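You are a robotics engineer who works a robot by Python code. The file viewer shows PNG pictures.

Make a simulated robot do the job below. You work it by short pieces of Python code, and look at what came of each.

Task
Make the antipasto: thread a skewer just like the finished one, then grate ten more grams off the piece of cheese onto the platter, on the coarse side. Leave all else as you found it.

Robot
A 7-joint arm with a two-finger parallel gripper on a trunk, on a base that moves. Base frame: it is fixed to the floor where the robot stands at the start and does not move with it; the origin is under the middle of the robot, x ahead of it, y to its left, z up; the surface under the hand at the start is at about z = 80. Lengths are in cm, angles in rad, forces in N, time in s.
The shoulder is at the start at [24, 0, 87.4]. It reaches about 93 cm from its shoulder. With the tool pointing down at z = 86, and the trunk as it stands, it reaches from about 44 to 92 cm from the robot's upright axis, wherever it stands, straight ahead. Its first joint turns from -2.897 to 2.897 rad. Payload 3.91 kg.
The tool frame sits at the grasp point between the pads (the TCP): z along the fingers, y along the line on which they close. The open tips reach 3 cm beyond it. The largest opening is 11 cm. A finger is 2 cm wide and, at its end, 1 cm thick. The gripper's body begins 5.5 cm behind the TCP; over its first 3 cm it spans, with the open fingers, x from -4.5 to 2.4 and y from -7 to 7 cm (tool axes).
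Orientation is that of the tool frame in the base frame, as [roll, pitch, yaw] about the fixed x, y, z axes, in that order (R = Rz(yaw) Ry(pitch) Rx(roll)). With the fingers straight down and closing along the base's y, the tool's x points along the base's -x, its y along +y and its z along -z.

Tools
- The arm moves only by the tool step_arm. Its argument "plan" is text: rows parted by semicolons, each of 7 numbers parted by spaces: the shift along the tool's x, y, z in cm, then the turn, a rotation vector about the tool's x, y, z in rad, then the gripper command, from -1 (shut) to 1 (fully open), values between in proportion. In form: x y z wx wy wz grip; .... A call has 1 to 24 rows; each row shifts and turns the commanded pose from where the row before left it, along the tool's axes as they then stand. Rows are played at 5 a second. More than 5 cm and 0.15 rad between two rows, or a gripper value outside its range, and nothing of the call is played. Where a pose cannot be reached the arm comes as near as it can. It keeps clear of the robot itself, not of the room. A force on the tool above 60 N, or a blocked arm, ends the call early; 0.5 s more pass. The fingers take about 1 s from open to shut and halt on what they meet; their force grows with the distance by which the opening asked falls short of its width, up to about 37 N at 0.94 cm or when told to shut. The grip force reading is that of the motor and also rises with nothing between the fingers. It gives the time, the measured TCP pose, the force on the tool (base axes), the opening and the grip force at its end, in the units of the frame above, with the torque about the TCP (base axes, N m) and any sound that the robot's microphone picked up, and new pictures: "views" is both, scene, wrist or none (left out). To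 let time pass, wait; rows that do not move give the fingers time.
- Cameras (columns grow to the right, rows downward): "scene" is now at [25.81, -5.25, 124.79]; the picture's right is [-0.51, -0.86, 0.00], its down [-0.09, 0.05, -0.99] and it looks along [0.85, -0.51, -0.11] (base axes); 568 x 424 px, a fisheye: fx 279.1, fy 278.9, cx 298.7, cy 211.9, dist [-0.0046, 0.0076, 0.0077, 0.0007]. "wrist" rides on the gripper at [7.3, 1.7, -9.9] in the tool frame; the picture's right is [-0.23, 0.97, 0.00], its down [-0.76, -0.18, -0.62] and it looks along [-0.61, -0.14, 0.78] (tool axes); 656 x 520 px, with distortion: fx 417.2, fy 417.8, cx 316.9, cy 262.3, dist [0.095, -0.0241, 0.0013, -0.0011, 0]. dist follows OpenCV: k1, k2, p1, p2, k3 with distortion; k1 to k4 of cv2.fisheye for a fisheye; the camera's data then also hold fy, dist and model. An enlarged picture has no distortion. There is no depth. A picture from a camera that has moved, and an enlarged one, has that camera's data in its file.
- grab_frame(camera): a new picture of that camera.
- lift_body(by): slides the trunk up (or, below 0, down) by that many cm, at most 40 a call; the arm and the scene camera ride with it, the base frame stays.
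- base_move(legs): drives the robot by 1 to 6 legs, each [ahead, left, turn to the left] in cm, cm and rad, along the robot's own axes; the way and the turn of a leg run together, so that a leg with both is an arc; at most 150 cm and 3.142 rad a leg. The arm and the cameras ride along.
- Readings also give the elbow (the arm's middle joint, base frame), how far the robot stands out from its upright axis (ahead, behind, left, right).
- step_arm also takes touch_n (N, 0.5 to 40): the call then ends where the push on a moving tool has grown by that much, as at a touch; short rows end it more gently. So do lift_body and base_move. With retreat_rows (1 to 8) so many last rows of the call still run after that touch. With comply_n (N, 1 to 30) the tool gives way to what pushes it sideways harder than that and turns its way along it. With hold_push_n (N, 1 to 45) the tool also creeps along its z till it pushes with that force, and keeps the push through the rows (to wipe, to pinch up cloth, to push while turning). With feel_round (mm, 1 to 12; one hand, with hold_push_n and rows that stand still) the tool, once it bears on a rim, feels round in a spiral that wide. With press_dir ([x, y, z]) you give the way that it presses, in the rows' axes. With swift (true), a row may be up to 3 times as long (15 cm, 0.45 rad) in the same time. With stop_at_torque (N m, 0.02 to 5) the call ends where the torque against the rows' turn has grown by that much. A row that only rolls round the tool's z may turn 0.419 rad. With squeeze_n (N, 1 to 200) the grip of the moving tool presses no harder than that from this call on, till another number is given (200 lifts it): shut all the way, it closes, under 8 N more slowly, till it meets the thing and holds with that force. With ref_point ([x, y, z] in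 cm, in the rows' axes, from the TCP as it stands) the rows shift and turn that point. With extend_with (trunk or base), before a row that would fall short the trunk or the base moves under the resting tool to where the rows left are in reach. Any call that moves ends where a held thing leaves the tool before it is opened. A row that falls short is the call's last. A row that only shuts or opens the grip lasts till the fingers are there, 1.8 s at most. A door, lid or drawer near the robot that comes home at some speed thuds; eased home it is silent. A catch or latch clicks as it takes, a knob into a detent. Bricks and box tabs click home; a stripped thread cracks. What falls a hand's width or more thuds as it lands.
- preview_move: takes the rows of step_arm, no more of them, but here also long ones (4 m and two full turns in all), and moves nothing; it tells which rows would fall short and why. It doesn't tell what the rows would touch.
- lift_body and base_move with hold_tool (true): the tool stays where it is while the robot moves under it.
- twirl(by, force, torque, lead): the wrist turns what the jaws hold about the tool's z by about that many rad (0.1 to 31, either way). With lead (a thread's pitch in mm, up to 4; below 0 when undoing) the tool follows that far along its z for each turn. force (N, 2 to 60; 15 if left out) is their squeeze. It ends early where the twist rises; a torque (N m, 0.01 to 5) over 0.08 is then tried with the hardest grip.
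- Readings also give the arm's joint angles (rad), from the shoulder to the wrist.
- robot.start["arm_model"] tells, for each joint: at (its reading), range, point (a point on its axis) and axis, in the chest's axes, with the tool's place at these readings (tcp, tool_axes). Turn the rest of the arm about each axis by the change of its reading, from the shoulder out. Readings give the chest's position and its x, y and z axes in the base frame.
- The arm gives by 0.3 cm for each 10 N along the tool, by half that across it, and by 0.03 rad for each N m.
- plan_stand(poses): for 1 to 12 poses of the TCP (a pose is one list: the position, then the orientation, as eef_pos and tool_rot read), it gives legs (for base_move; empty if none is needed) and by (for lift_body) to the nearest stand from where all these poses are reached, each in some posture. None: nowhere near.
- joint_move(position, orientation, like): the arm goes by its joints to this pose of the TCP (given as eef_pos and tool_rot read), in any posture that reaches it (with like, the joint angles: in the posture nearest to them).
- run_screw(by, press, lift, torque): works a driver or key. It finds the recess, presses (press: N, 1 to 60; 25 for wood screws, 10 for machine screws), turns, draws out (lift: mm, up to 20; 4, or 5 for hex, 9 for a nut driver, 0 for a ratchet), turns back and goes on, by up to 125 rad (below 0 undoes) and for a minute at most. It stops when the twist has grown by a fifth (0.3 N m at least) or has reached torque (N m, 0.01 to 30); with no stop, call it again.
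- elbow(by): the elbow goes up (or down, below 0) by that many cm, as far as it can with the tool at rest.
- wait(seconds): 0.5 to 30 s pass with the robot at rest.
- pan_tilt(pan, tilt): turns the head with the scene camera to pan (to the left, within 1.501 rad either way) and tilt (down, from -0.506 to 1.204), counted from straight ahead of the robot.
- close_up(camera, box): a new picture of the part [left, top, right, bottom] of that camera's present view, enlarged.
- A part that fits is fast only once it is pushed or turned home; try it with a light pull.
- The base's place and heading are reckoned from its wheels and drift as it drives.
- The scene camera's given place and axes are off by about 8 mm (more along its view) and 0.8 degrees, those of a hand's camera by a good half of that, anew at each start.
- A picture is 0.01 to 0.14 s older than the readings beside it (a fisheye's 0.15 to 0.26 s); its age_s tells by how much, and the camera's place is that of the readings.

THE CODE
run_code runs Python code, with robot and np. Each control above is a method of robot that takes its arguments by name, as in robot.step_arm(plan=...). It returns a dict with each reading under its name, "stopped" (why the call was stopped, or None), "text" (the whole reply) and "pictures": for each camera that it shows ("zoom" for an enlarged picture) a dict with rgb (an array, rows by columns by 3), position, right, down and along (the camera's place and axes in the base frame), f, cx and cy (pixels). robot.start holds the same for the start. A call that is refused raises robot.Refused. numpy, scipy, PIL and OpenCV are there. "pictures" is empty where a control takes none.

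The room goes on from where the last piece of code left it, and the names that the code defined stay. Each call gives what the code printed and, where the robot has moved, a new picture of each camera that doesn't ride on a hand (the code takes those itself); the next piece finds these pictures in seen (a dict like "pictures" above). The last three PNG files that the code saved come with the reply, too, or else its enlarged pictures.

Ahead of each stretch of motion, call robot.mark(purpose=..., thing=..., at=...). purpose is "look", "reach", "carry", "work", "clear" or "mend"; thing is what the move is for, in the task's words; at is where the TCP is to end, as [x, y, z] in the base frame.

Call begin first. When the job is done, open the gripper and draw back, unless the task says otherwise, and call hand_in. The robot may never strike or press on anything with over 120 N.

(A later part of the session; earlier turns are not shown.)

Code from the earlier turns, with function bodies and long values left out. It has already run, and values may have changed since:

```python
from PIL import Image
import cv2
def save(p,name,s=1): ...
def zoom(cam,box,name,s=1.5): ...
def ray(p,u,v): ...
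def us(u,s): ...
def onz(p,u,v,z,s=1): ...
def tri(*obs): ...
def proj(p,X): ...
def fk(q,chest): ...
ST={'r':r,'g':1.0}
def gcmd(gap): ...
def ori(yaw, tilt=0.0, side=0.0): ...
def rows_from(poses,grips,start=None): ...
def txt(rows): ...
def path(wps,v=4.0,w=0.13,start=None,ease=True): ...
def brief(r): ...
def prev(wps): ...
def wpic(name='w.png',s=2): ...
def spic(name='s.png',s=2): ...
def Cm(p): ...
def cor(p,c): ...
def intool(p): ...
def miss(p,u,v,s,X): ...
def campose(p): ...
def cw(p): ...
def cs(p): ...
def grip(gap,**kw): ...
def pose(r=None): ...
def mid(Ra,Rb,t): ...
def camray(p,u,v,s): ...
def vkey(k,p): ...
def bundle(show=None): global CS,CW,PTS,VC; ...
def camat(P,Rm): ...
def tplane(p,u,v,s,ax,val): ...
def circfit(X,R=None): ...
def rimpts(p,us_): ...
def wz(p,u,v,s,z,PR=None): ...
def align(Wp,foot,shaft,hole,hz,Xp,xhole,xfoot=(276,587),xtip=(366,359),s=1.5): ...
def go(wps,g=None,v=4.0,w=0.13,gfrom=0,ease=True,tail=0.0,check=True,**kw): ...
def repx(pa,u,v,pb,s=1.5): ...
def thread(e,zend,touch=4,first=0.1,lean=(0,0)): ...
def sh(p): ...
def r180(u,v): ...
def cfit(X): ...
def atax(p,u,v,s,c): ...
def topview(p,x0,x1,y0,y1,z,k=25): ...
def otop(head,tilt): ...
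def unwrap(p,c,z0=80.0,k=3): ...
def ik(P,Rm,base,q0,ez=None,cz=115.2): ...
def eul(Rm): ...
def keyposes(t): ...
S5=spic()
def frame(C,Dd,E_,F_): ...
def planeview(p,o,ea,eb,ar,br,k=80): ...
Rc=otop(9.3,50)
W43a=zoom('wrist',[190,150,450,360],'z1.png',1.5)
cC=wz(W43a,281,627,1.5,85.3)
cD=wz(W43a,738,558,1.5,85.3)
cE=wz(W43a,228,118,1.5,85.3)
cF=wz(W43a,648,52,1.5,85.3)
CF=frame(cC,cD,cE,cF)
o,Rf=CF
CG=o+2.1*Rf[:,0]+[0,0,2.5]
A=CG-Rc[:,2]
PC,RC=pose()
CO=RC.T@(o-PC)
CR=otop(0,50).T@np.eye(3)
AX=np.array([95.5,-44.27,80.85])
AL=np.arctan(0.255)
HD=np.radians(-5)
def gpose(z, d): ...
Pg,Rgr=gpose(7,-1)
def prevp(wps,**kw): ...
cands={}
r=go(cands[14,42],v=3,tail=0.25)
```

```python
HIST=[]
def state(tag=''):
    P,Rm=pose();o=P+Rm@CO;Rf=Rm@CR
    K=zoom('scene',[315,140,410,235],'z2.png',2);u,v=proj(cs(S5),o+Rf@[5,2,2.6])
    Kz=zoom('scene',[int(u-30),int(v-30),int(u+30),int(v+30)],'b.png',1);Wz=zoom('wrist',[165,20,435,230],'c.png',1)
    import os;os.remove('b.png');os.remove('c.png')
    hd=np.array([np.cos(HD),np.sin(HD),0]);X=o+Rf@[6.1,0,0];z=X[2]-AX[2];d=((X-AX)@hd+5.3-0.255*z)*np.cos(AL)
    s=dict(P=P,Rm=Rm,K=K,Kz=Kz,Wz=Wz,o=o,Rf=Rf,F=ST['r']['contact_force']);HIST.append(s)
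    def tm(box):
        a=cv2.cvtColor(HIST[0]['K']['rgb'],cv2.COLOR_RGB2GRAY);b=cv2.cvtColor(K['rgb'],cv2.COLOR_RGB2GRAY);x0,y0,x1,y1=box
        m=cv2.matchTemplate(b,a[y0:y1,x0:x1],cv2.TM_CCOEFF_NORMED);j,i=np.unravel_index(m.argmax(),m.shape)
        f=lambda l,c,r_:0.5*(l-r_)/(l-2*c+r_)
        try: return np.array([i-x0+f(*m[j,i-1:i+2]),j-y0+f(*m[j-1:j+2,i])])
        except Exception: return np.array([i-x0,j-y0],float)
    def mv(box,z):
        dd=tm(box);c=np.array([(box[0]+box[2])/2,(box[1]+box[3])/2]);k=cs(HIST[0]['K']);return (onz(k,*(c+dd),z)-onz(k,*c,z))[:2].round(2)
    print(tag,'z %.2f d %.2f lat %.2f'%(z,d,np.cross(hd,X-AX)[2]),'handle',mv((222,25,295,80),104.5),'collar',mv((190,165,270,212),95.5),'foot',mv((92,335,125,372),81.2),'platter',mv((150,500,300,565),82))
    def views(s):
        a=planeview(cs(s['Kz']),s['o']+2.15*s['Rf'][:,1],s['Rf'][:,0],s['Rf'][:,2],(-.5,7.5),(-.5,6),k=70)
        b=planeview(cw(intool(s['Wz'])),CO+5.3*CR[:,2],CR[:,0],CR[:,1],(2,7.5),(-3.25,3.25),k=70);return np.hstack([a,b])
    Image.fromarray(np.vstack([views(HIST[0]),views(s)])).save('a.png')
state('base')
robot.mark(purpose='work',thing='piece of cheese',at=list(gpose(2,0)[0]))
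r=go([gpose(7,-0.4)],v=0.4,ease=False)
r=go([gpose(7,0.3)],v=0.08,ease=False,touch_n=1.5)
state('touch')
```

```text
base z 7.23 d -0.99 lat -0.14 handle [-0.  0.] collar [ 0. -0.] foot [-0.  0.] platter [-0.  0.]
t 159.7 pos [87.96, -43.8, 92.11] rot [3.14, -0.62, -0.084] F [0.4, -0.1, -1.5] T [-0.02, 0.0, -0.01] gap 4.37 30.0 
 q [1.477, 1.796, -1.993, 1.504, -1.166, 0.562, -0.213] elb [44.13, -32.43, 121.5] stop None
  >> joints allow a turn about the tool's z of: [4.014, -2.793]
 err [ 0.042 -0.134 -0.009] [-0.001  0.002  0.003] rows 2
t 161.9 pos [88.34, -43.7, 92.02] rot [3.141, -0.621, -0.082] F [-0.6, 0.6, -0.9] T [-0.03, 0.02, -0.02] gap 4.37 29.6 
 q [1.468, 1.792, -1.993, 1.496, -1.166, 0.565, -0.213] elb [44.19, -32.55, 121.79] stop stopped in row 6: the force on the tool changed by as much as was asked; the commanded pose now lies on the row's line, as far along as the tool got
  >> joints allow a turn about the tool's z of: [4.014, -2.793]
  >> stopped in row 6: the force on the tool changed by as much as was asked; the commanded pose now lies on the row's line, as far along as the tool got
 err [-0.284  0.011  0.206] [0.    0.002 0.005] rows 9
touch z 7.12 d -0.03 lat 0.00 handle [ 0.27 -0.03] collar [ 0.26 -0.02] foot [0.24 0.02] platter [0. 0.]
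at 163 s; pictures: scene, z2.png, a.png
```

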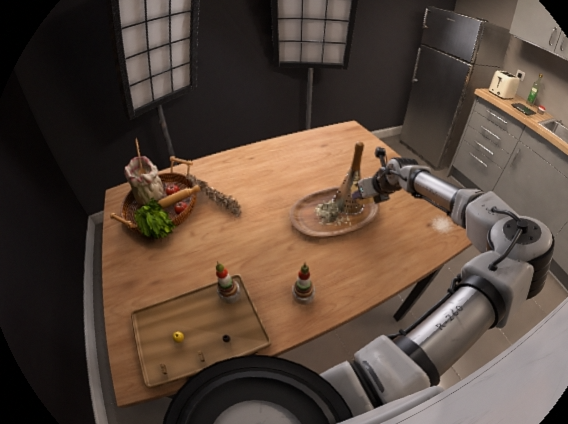

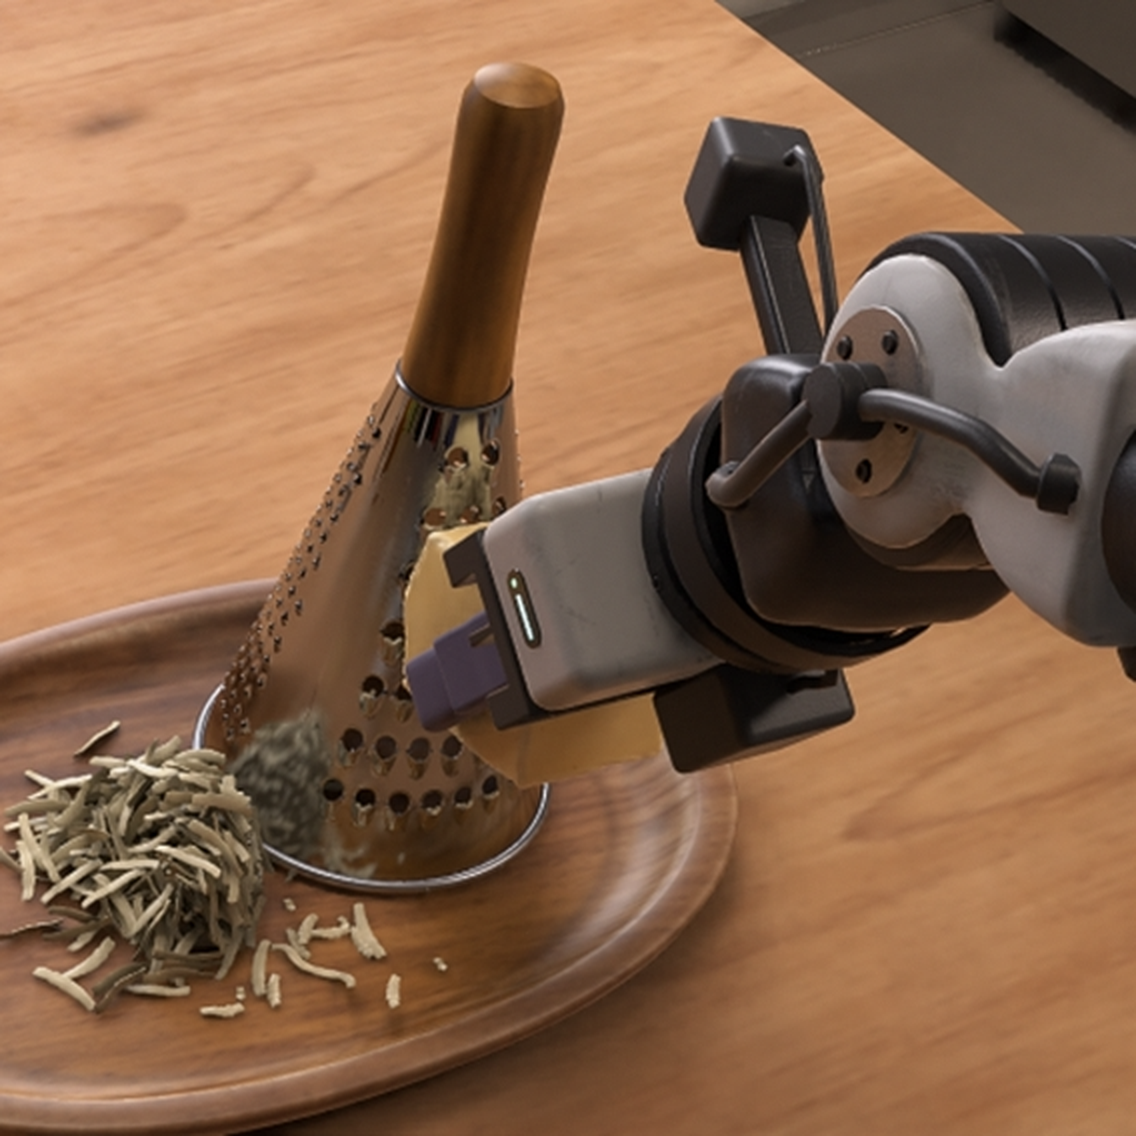

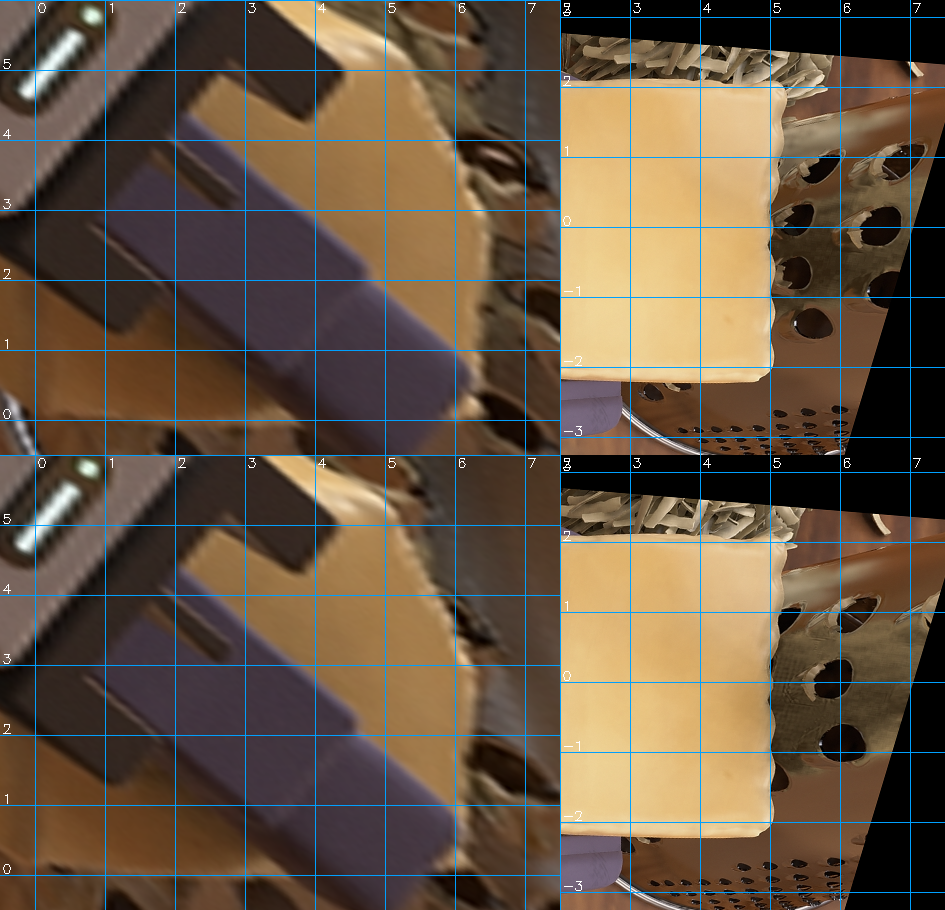

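```python
r=go([gpose(4.5,0.1)],v=0.5,ease=False,touch_n=10)
state('half')
if not r['stopped']:
    r=go([gpose(2.0,0.18)],v=0.5,ease=False,touch_n=10)
    state('end')
```

```text
t 169.3 pos [87.74, -43.58, 89.24] rot [3.141, -0.621, -0.092] F [-0.5, -0.1, -1.4] T [0.0, 0.04, -0.01] gap 4.37 29.3 
 q [1.466, 1.763, -2.033, 1.501, -1.197, 0.517, -0.197] elb [44.07, -32.65, 120.51] stop None
  >> joints allow a turn about the tool's z of: [4.014, -2.793]
 err [-0.07  -0.053 -0.183] [ 0.     0.001 -0.004] rows 6
half z 4.29 d 0.08 lat -0.07 handle [0.36 0.01] collar [0.4  0.01] foot [0.41 0.05] platter [ 0.08 -0.13]
t 173.1 pos [87.22, -43.44, 86.63] rot [-3.141, -0.622, -0.091] F [-0.6, -0.7, -1.6] T [0.02, 0.0, 0.01] gap 4.37 29.7 
 q [1.464, 1.731, -2.068, 1.497, -1.225, 0.48, -0.195] elb [44.19, -32.75, 119.23] stop None
  >> joints allow a turn about the tool's z of: [4.189, -2.793]
 err [-0.036  0.1   -0.214] [ 0.001  0.001 -0.004] rows 6
end z 1.74 d 0.19 lat 0.09 handle [0.29 0.02] collar [ 0.43 -0.  ] foot [0.62 0.01] platter [0.13 0.45]
at 175 s; pictures: scene, z2.png, a.png
```

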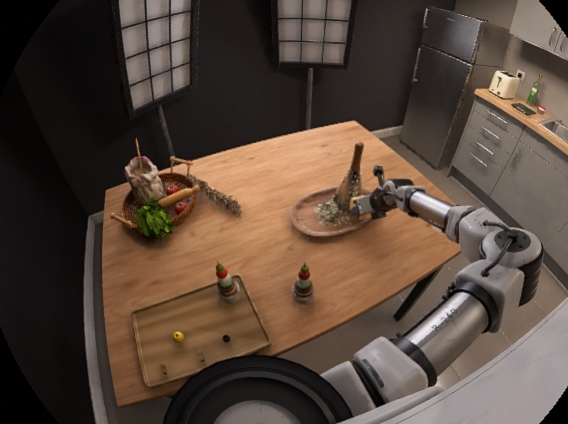

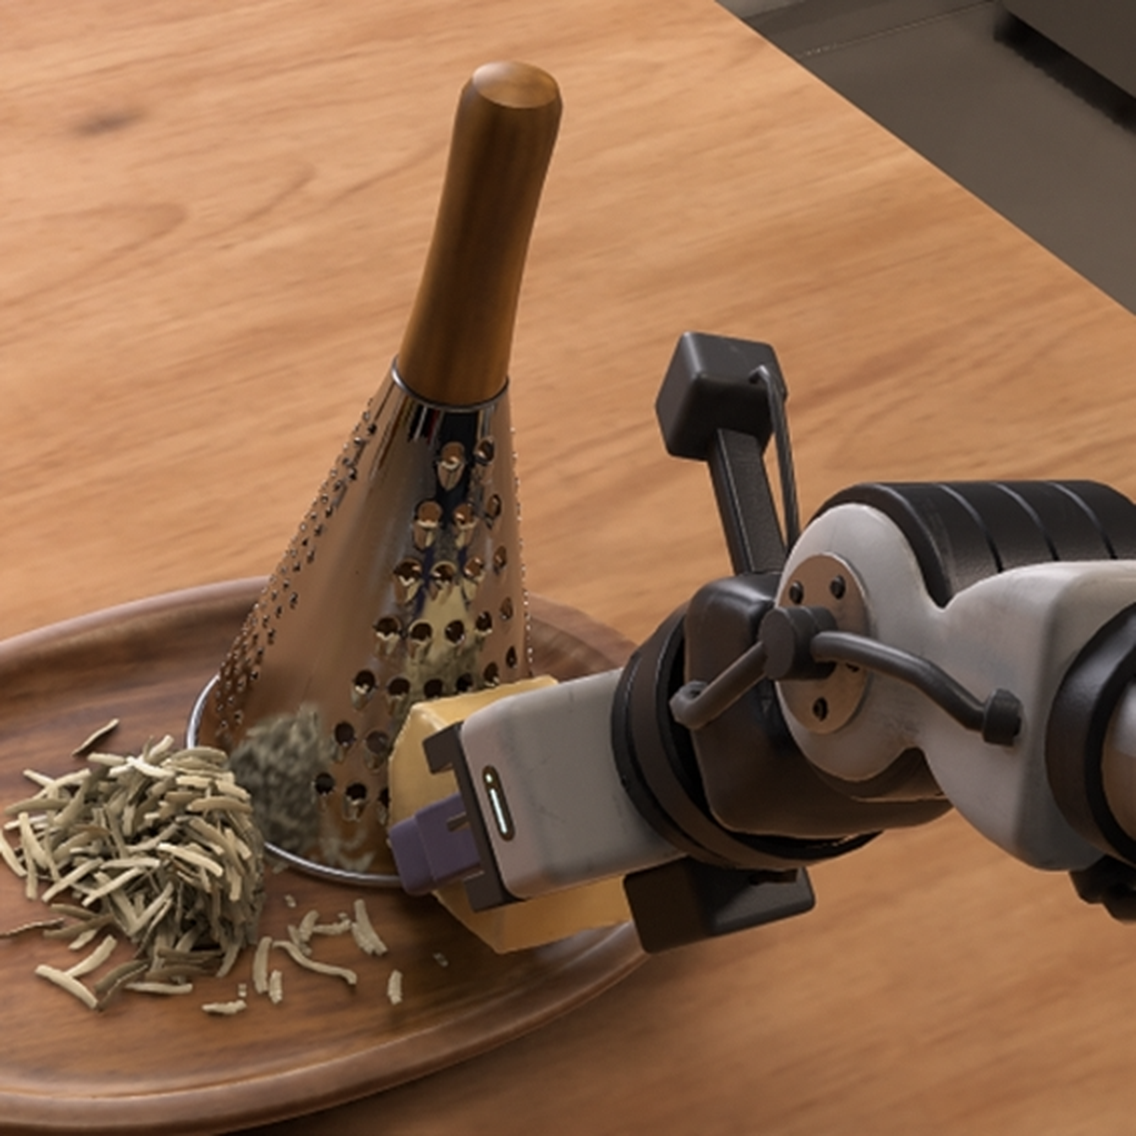

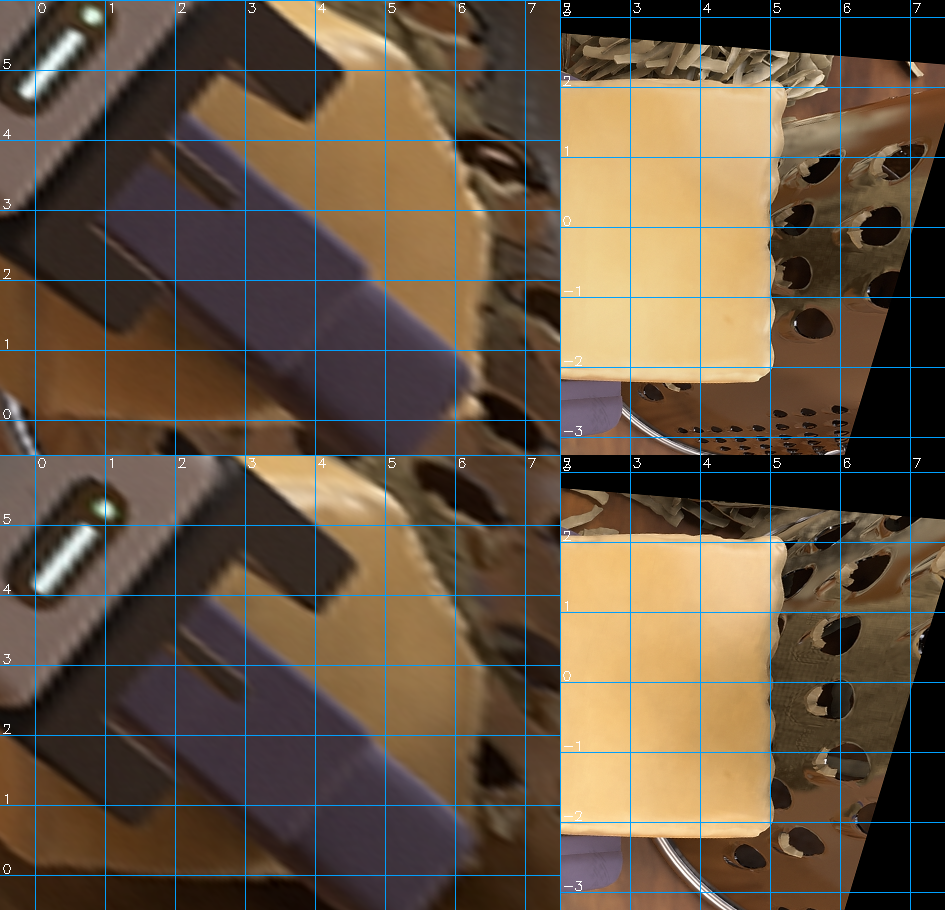

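```python
def tm2(A_,B_,box,m=30):
    a=cv2.cvtColor(A_['rgb'],cv2.COLOR_RGB2GRAY);b=cv2.cvtColor(B_['rgb'],cv2.COLOR_RGB2GRAY);x0,y0,x1,y1=box
    X0,Y0=max(0,x0-m),max(0,y0-m);mm=cv2.matchTemplate(b[Y0:y1+m,X0:x1+m],a[y0:y1,x0:x1],cv2.TM_CCOEFF_NORMED);j,i=np.unravel_index(mm.argmax(),mm.shape)
    f=lambda l,c,r_:0.5*(l-r_)/(l-2*c+r_)
    try: return np.array([i+X0-x0+f(*mm[j,i-1:i+2]),j+Y0-y0+f(*mm[j-1:j+2,i])])
    except Exception: return np.array([i+X0-x0,j+Y0-y0],float)
for s in HIST[1:]:
    print([ (n,tm2(HIST[0]['K'],s['K'],b).round(2)) for n,b in (('table',(25,40,130,140)),('shredL',(12,465,62,512)),('shredF',(95,488,145,515)),('shredB',(32,355,66,382)))])
from PIL import ImageEnhance
Image.fromarray(np.hstack([HIST[0]['K']['rgb'][150:540,0:330],HIST[-1]['K']['rgb'][150:540,0:330]])).resize((1650,975),Image.LANCZOS).save('a.png')
W46=wpic('w.png',2)
```

```text
[('table', array([0.04, 0.03])), ('shredL', array([ 0.01, -0.01])), ('shredF', array([ 0.03, -0.04])), ('shredB', array([-0.01, -0.06]))]
[('table', array([0.12, 0.08])), ('shredL', array([ 0.88, -0.87])), ('shredF', array([ 0.75, -1.21])), ('shredB', array([-0.13, -1.16]))]
[('table', array([0.07, 0.03])), ('shredL', array([ 1.  , -0.99])), ('shredF', array([ 0.84, -1.47])), ('shredB', array([-0.44, -1.41]))]
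at 179 s; pictures: a.png, w.png
```

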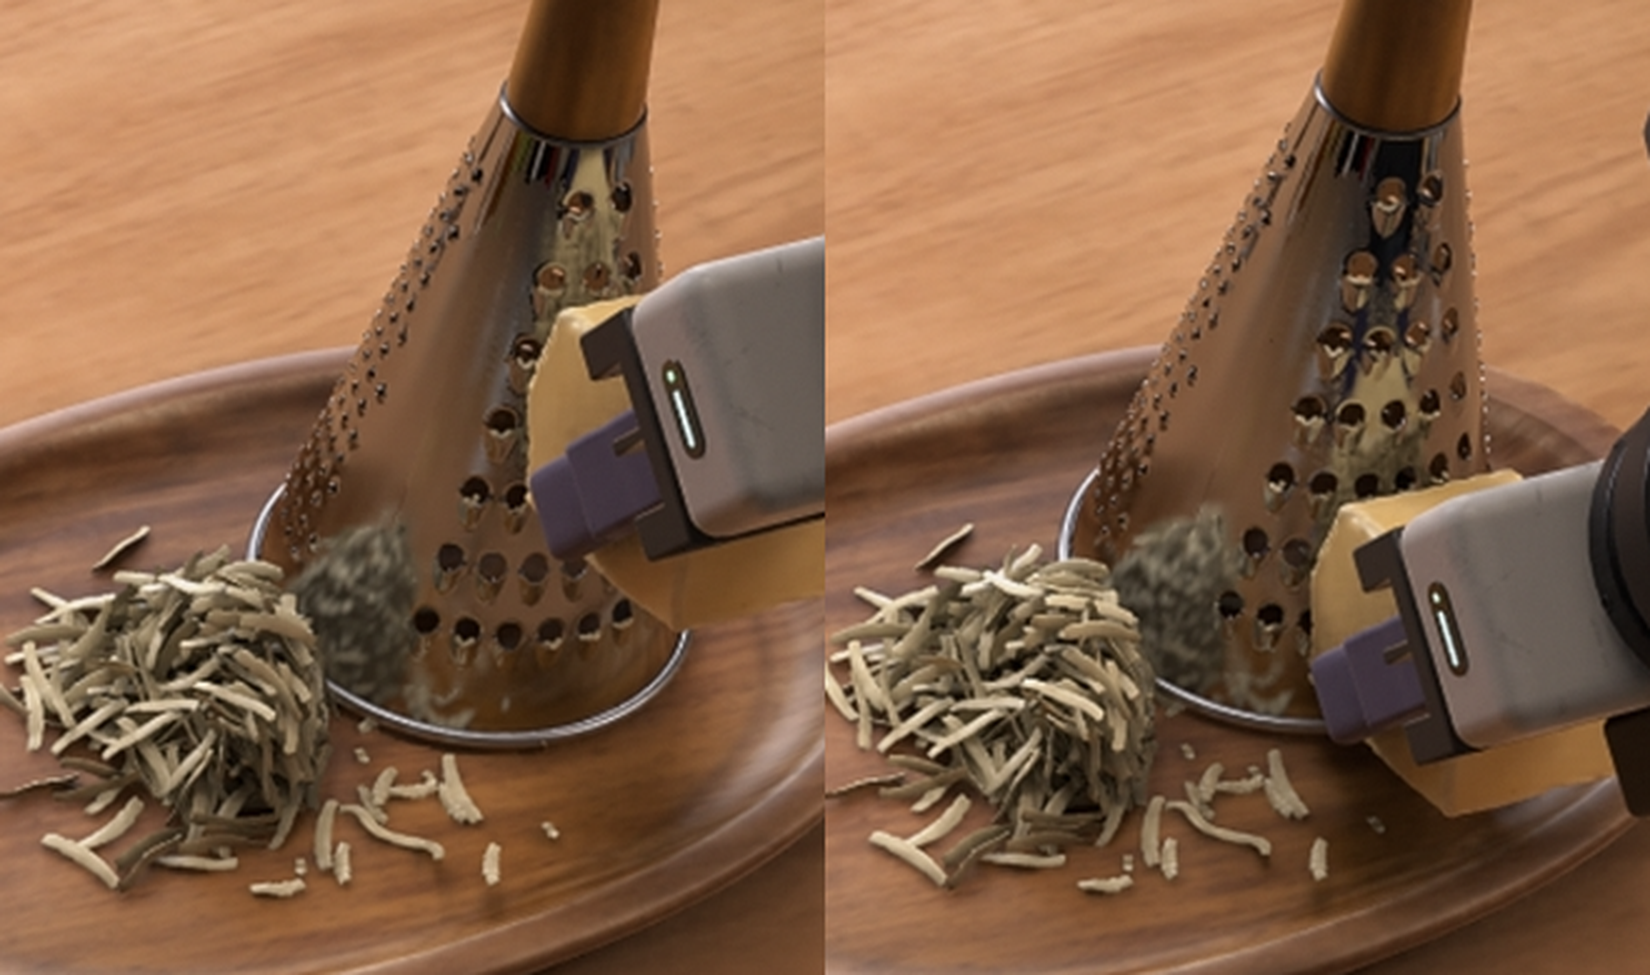

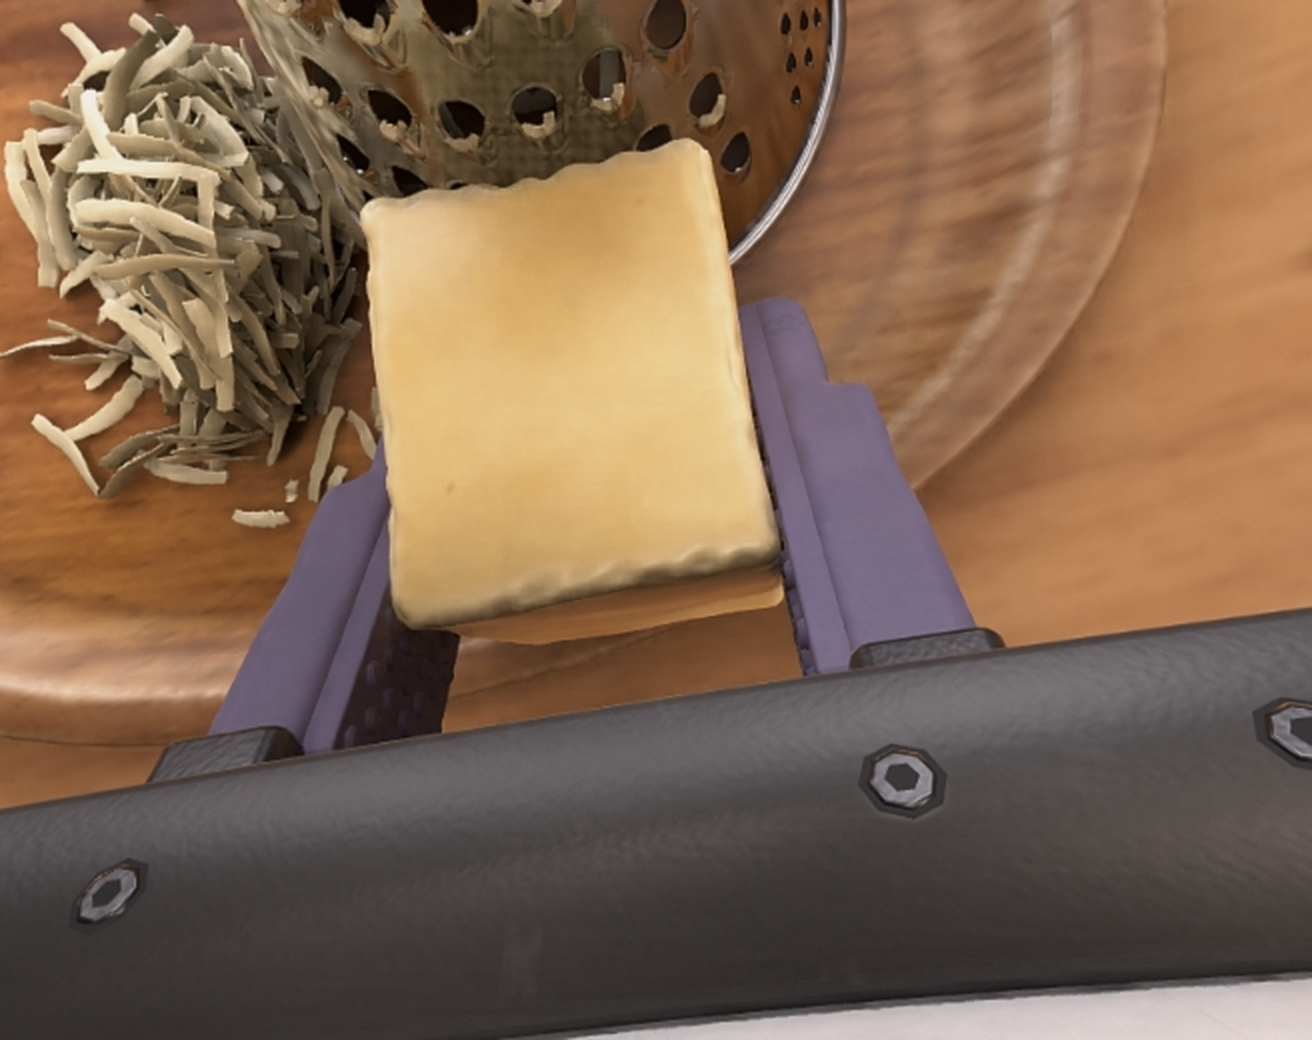

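```python
a=HIST[0]['Wz']['rgb'][60:280,20:500];b=HIST[-1]['Wz']['rgb'][60:280,20:500]
Image.fromarray(np.vstack([a,b])).resize((1200,1100),Image.LANCZOS).save('a.png')
Image.fromarray(np.vstack([unwrap(cs(HIST[0]['K']),AX[:2],80.85),unwrap(cs(HIST[1]['K']),AX[:2]+[0.26,0],80.85),unwrap(cs(HIST[-1]['K']),AX[:2]+[0.47,0],80.9)])[:,200:720]).save('b.png')
Image.fromarray(np.hstack([HIST[1]['Kz']['rgb'][150:420,170:400],HIST[-1]['Kz']['rgb'][150:420,170:400]])).resize((1610,945),Image.LANCZOS).save('c.png')
```

```text
at 179 s; pictures: a.png, b.png, c.png
```

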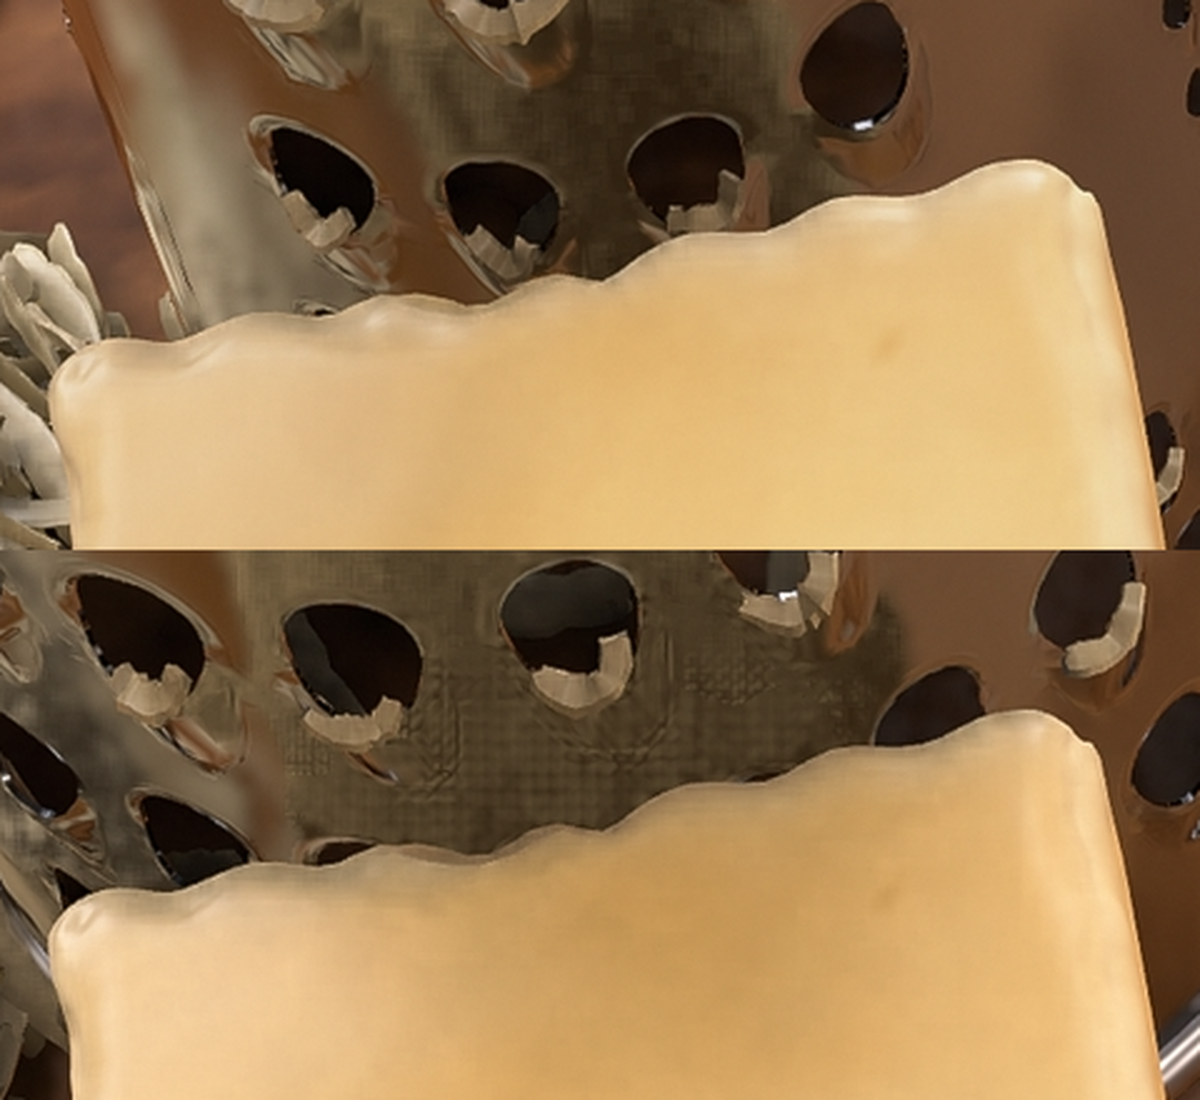

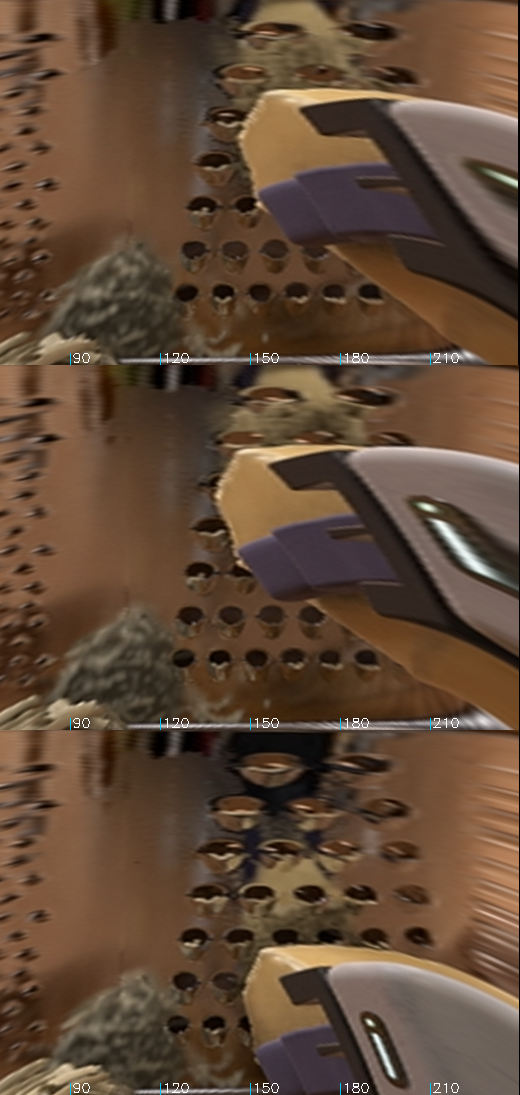

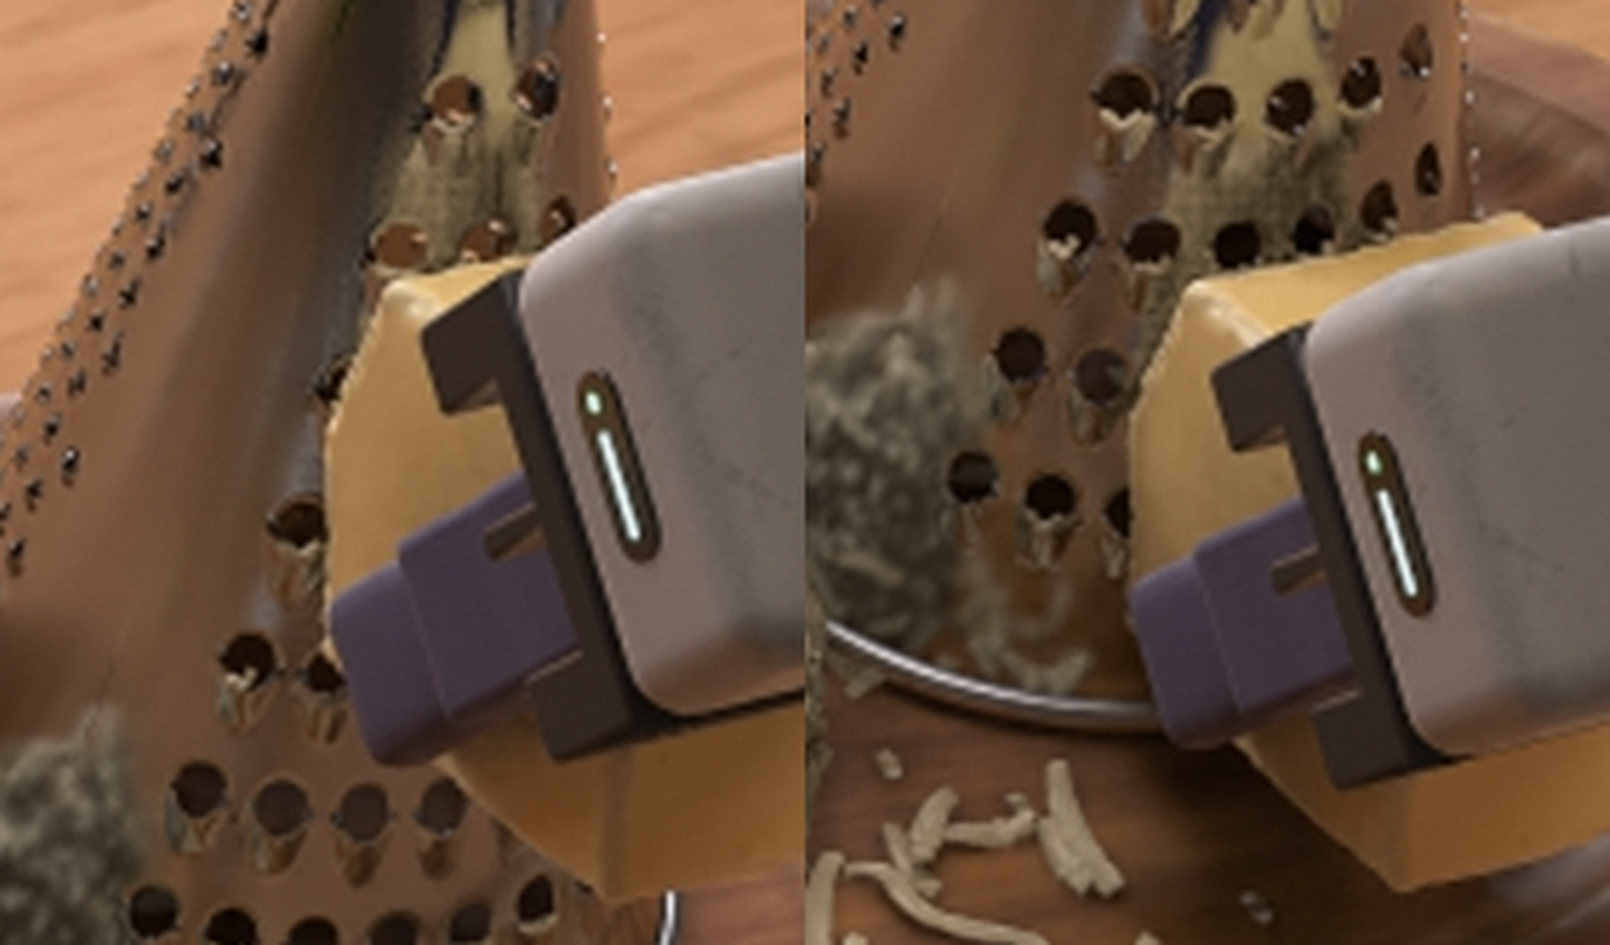

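```python
def strokes(ds,ztop=9.0,zbot=2.3,ramp=0.15,n=4):
    st=ST.get('cmd') or pose();ps=[]
    for d in ds:
        ps+=[gpose(zbot+0.5,d-0.75),gpose((ztop+zbot)/2+1.5,d-0.9),gpose(ztop,d-0.55),gpose(ztop-0.3,d-ramp)]
        ps+=[gpose(ztop-0.3+(zbot-ztop+0.3)*t,d-ramp*(1-t)) for t in np.arange(1,n+1)/n]
    rows=rows_from(ps,[-1]*len(ps),st)
    for i in range(0,len(rows),24):
        r=robot.step_arm(plan=txt(rows[i:i+24]),views='none');ST['r']=r
        if r['stopped']: break
    ST['cmd']=None if r['stopped'] else ps[-1];brief(r);return r
def plat():
    s=HIST[-1];k=cs(HIST[0]['K'])
    print([(n,(onz(k,*(np.array([b[0]+20,b[1]+15])+tm2(HIST[0]['K'],s['K'],b)),81)-onz(k,b[0]+20,b[1]+15,81))[:2].round(2)) for n,b in (('table',(25,40,130,140)),('shredL',(12,465,62,512)),('shredF',(95,488,145,515)),('shredB',(32,355,66,382)))])
def inside(name='w.png'):
    p=robot.close_up(camera='wrist',box=[130,0,430,235])['pictures']['zoom'];a=(255*(p['rgb']/255.)**0.55).astype('u1');Image.fromarray(a[:300]).resize((1312,600),Image.LANCZOS).save(name);return p
I0=inside('b0.png')
r=strokes([0.3,0.4,0.5])
state('3 strokes');plat();I1=inside()
```

```text
t 188.6 pos [87.6, -43.65, 87.11] rot [3.14, -0.628, -0.089] F [-0.7, 0.4, -0.9] T [0.03, 0.04, -0.01] gap 4.37 29.8 
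 q [1.461, 1.73, -2.058, 1.492, -1.229, 0.483, -0.192] elb [44.63, -32.88, 119.19] stop None
  >> joints allow a turn about the tool's z of: [4.014, -2.793]
3 strokes z 2.11 d 0.56 lat -0.02 handle [ 0.58 -0.02] collar [ 0.73 -0.03] foot [ 1.02 -0.07] platter [0.3  0.47]
[('table', array([-0.04, -0.01])), ('shredL', array([ 0.13, -0.24])), ('shredF', array([ 0.2 , -0.28])), ('shredB', array([ 0.26, -0.09]))]
at 191 s; pictures: scene, z2.png, a.png, w.png
```

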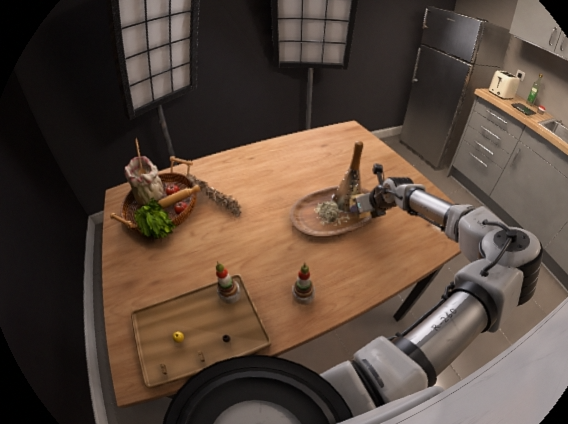

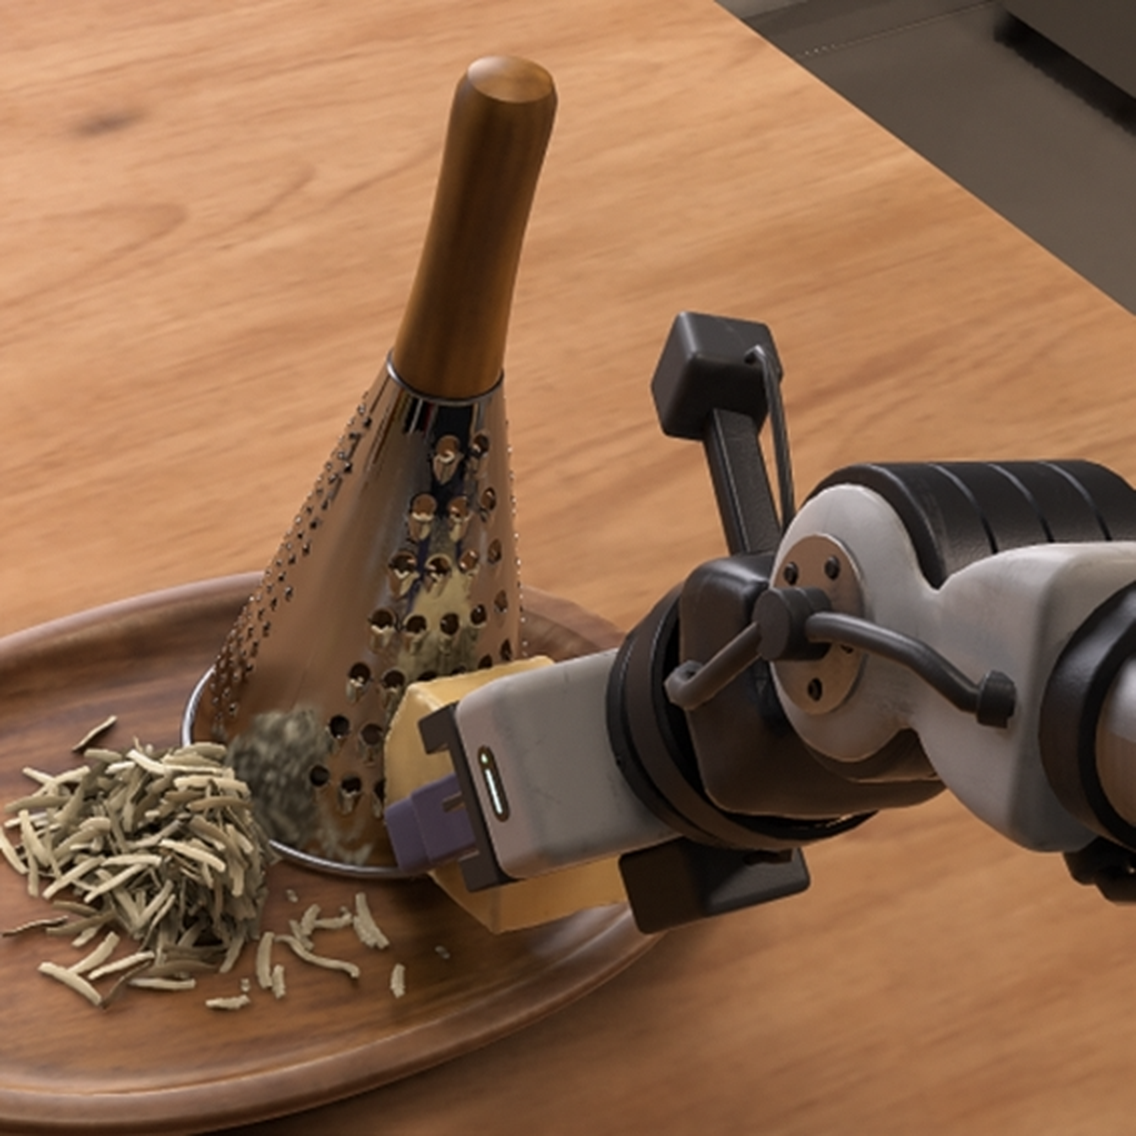

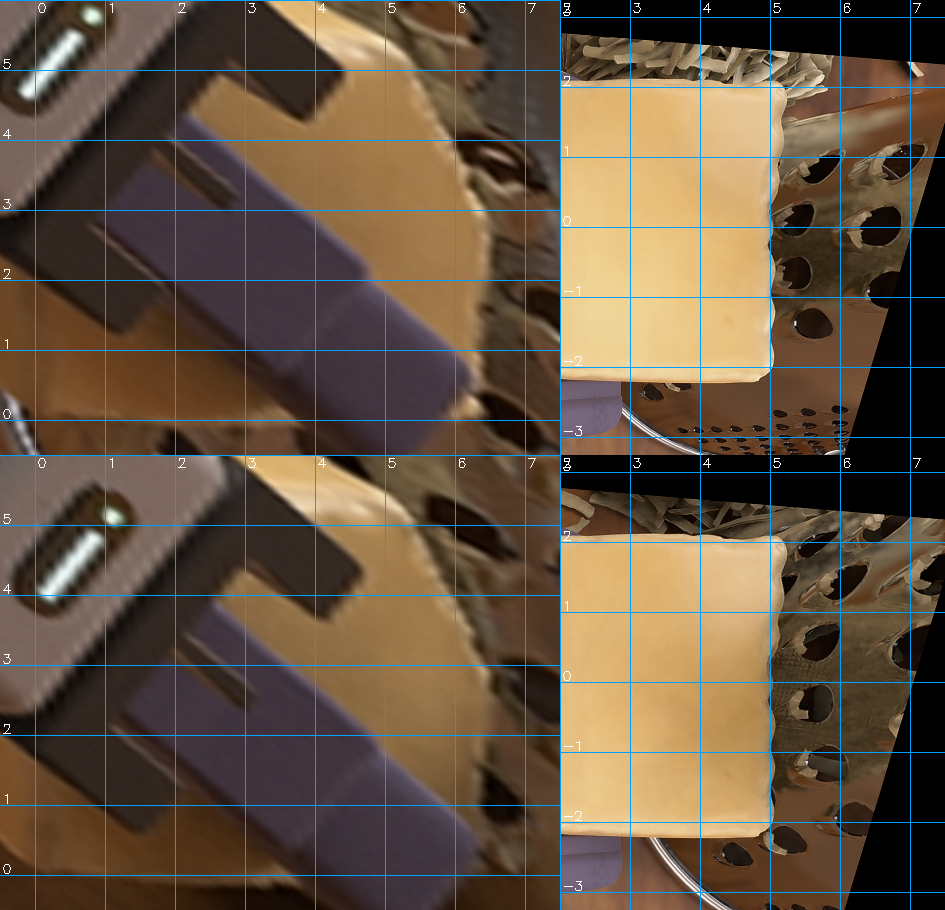

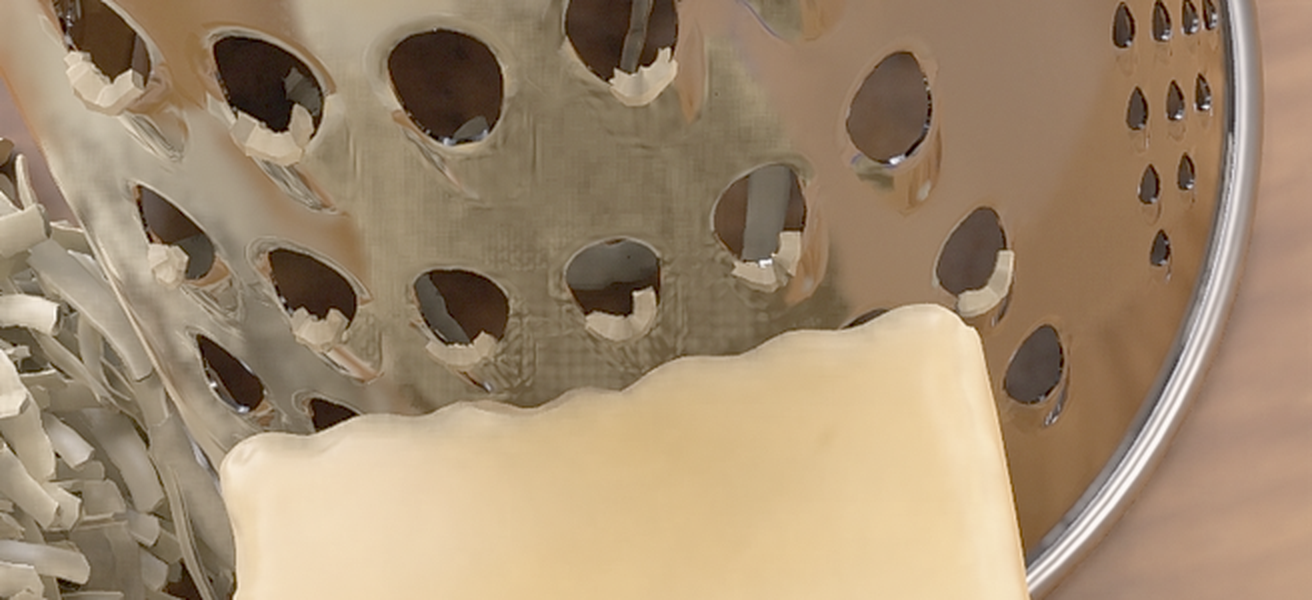

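```python
st=ST['cmd'];ps=[gpose(2.8,-0.2),gpose(6,-0.4),gpose(7.3,0.1),gpose(7,0.4)]
r=robot.step_arm(plan=txt(rows_from(ps,[-1]*4,st)),views='none');ST['r']=r;ST['cmd']=ps[-1];brief(r)
state('top');Image.fromarray(np.hstack([HIST[1]['Kz']['rgb'][150:480,150:400],HIST[-1]['Kz']['rgb'][150:480,150:400]])).resize((1500,990),Image.LANCZOS).save('d.png')
r=go([gpose(2.3,0.9)],v=0.4,ease=False,touch_n=3.5)
state('probe');plat()
```

```text
t 196.1 pos [88.85, -43.7, 91.75] rot [3.14, -0.628, -0.089] F [-1.6, 0.6, -1.5] T [0.02, 0.0, 0.0] gap 4.37 30.1 
 q [1.457, 1.787, -1.997, 1.489, -1.18, 0.555, -0.194] elb [44.16, -32.58, 121.08] stop None
  >> joints allow a turn about the tool's z of: [4.014, -2.793]
top z 6.87 d 0.54 lat 0.05 handle [ 0.59 -0.01] collar [ 0.72 -0.01] foot [ 1.02 -0.09] platter [ 0.29 -0.29]
t 200.3 pos [88.57, -43.62, 91.07] rot [3.138, -0.628, -0.089] F [-1.0, -0.1, -1.9] T [-0.01, 0.01, 0.0] gap 4.37 30.0 
 q [1.457, 1.778, -2.007, 1.491, -1.189, 0.541, -0.19] elb [44.45, -32.83, 120.82] stop stopped in row 4: the force on the tool changed by as much as was asked; the commanded pose now lies on the row's line, as far along as the tool got
  >> joints allow a turn about the tool's z of: [4.014, -2.793]
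  >> stopped in row 4: the force on the tool changed by as much as was asked; the commanded pose now lies on the row's line, as far along as the tool got
 err [0.659 0.018 4.091] [-0.003 -0.006 -0.003] rows 13
probe z 6.19 d 0.54 lat 0.05 handle [ 0.67 -0.15] collar [ 0.81 -0.13] foot [ 1.09 -0.11] platter [ 0.3  -0.37]
[('table', array([-0.02, -0.  ])), ('shredL', array([ 0.14, -0.23])), ('shredF', array([ 0.22, -0.29])), ('shredB', array([ 0.31, -0.16]))]
at 202 s; pictures: scene, d.png, z2.png, a.png
```

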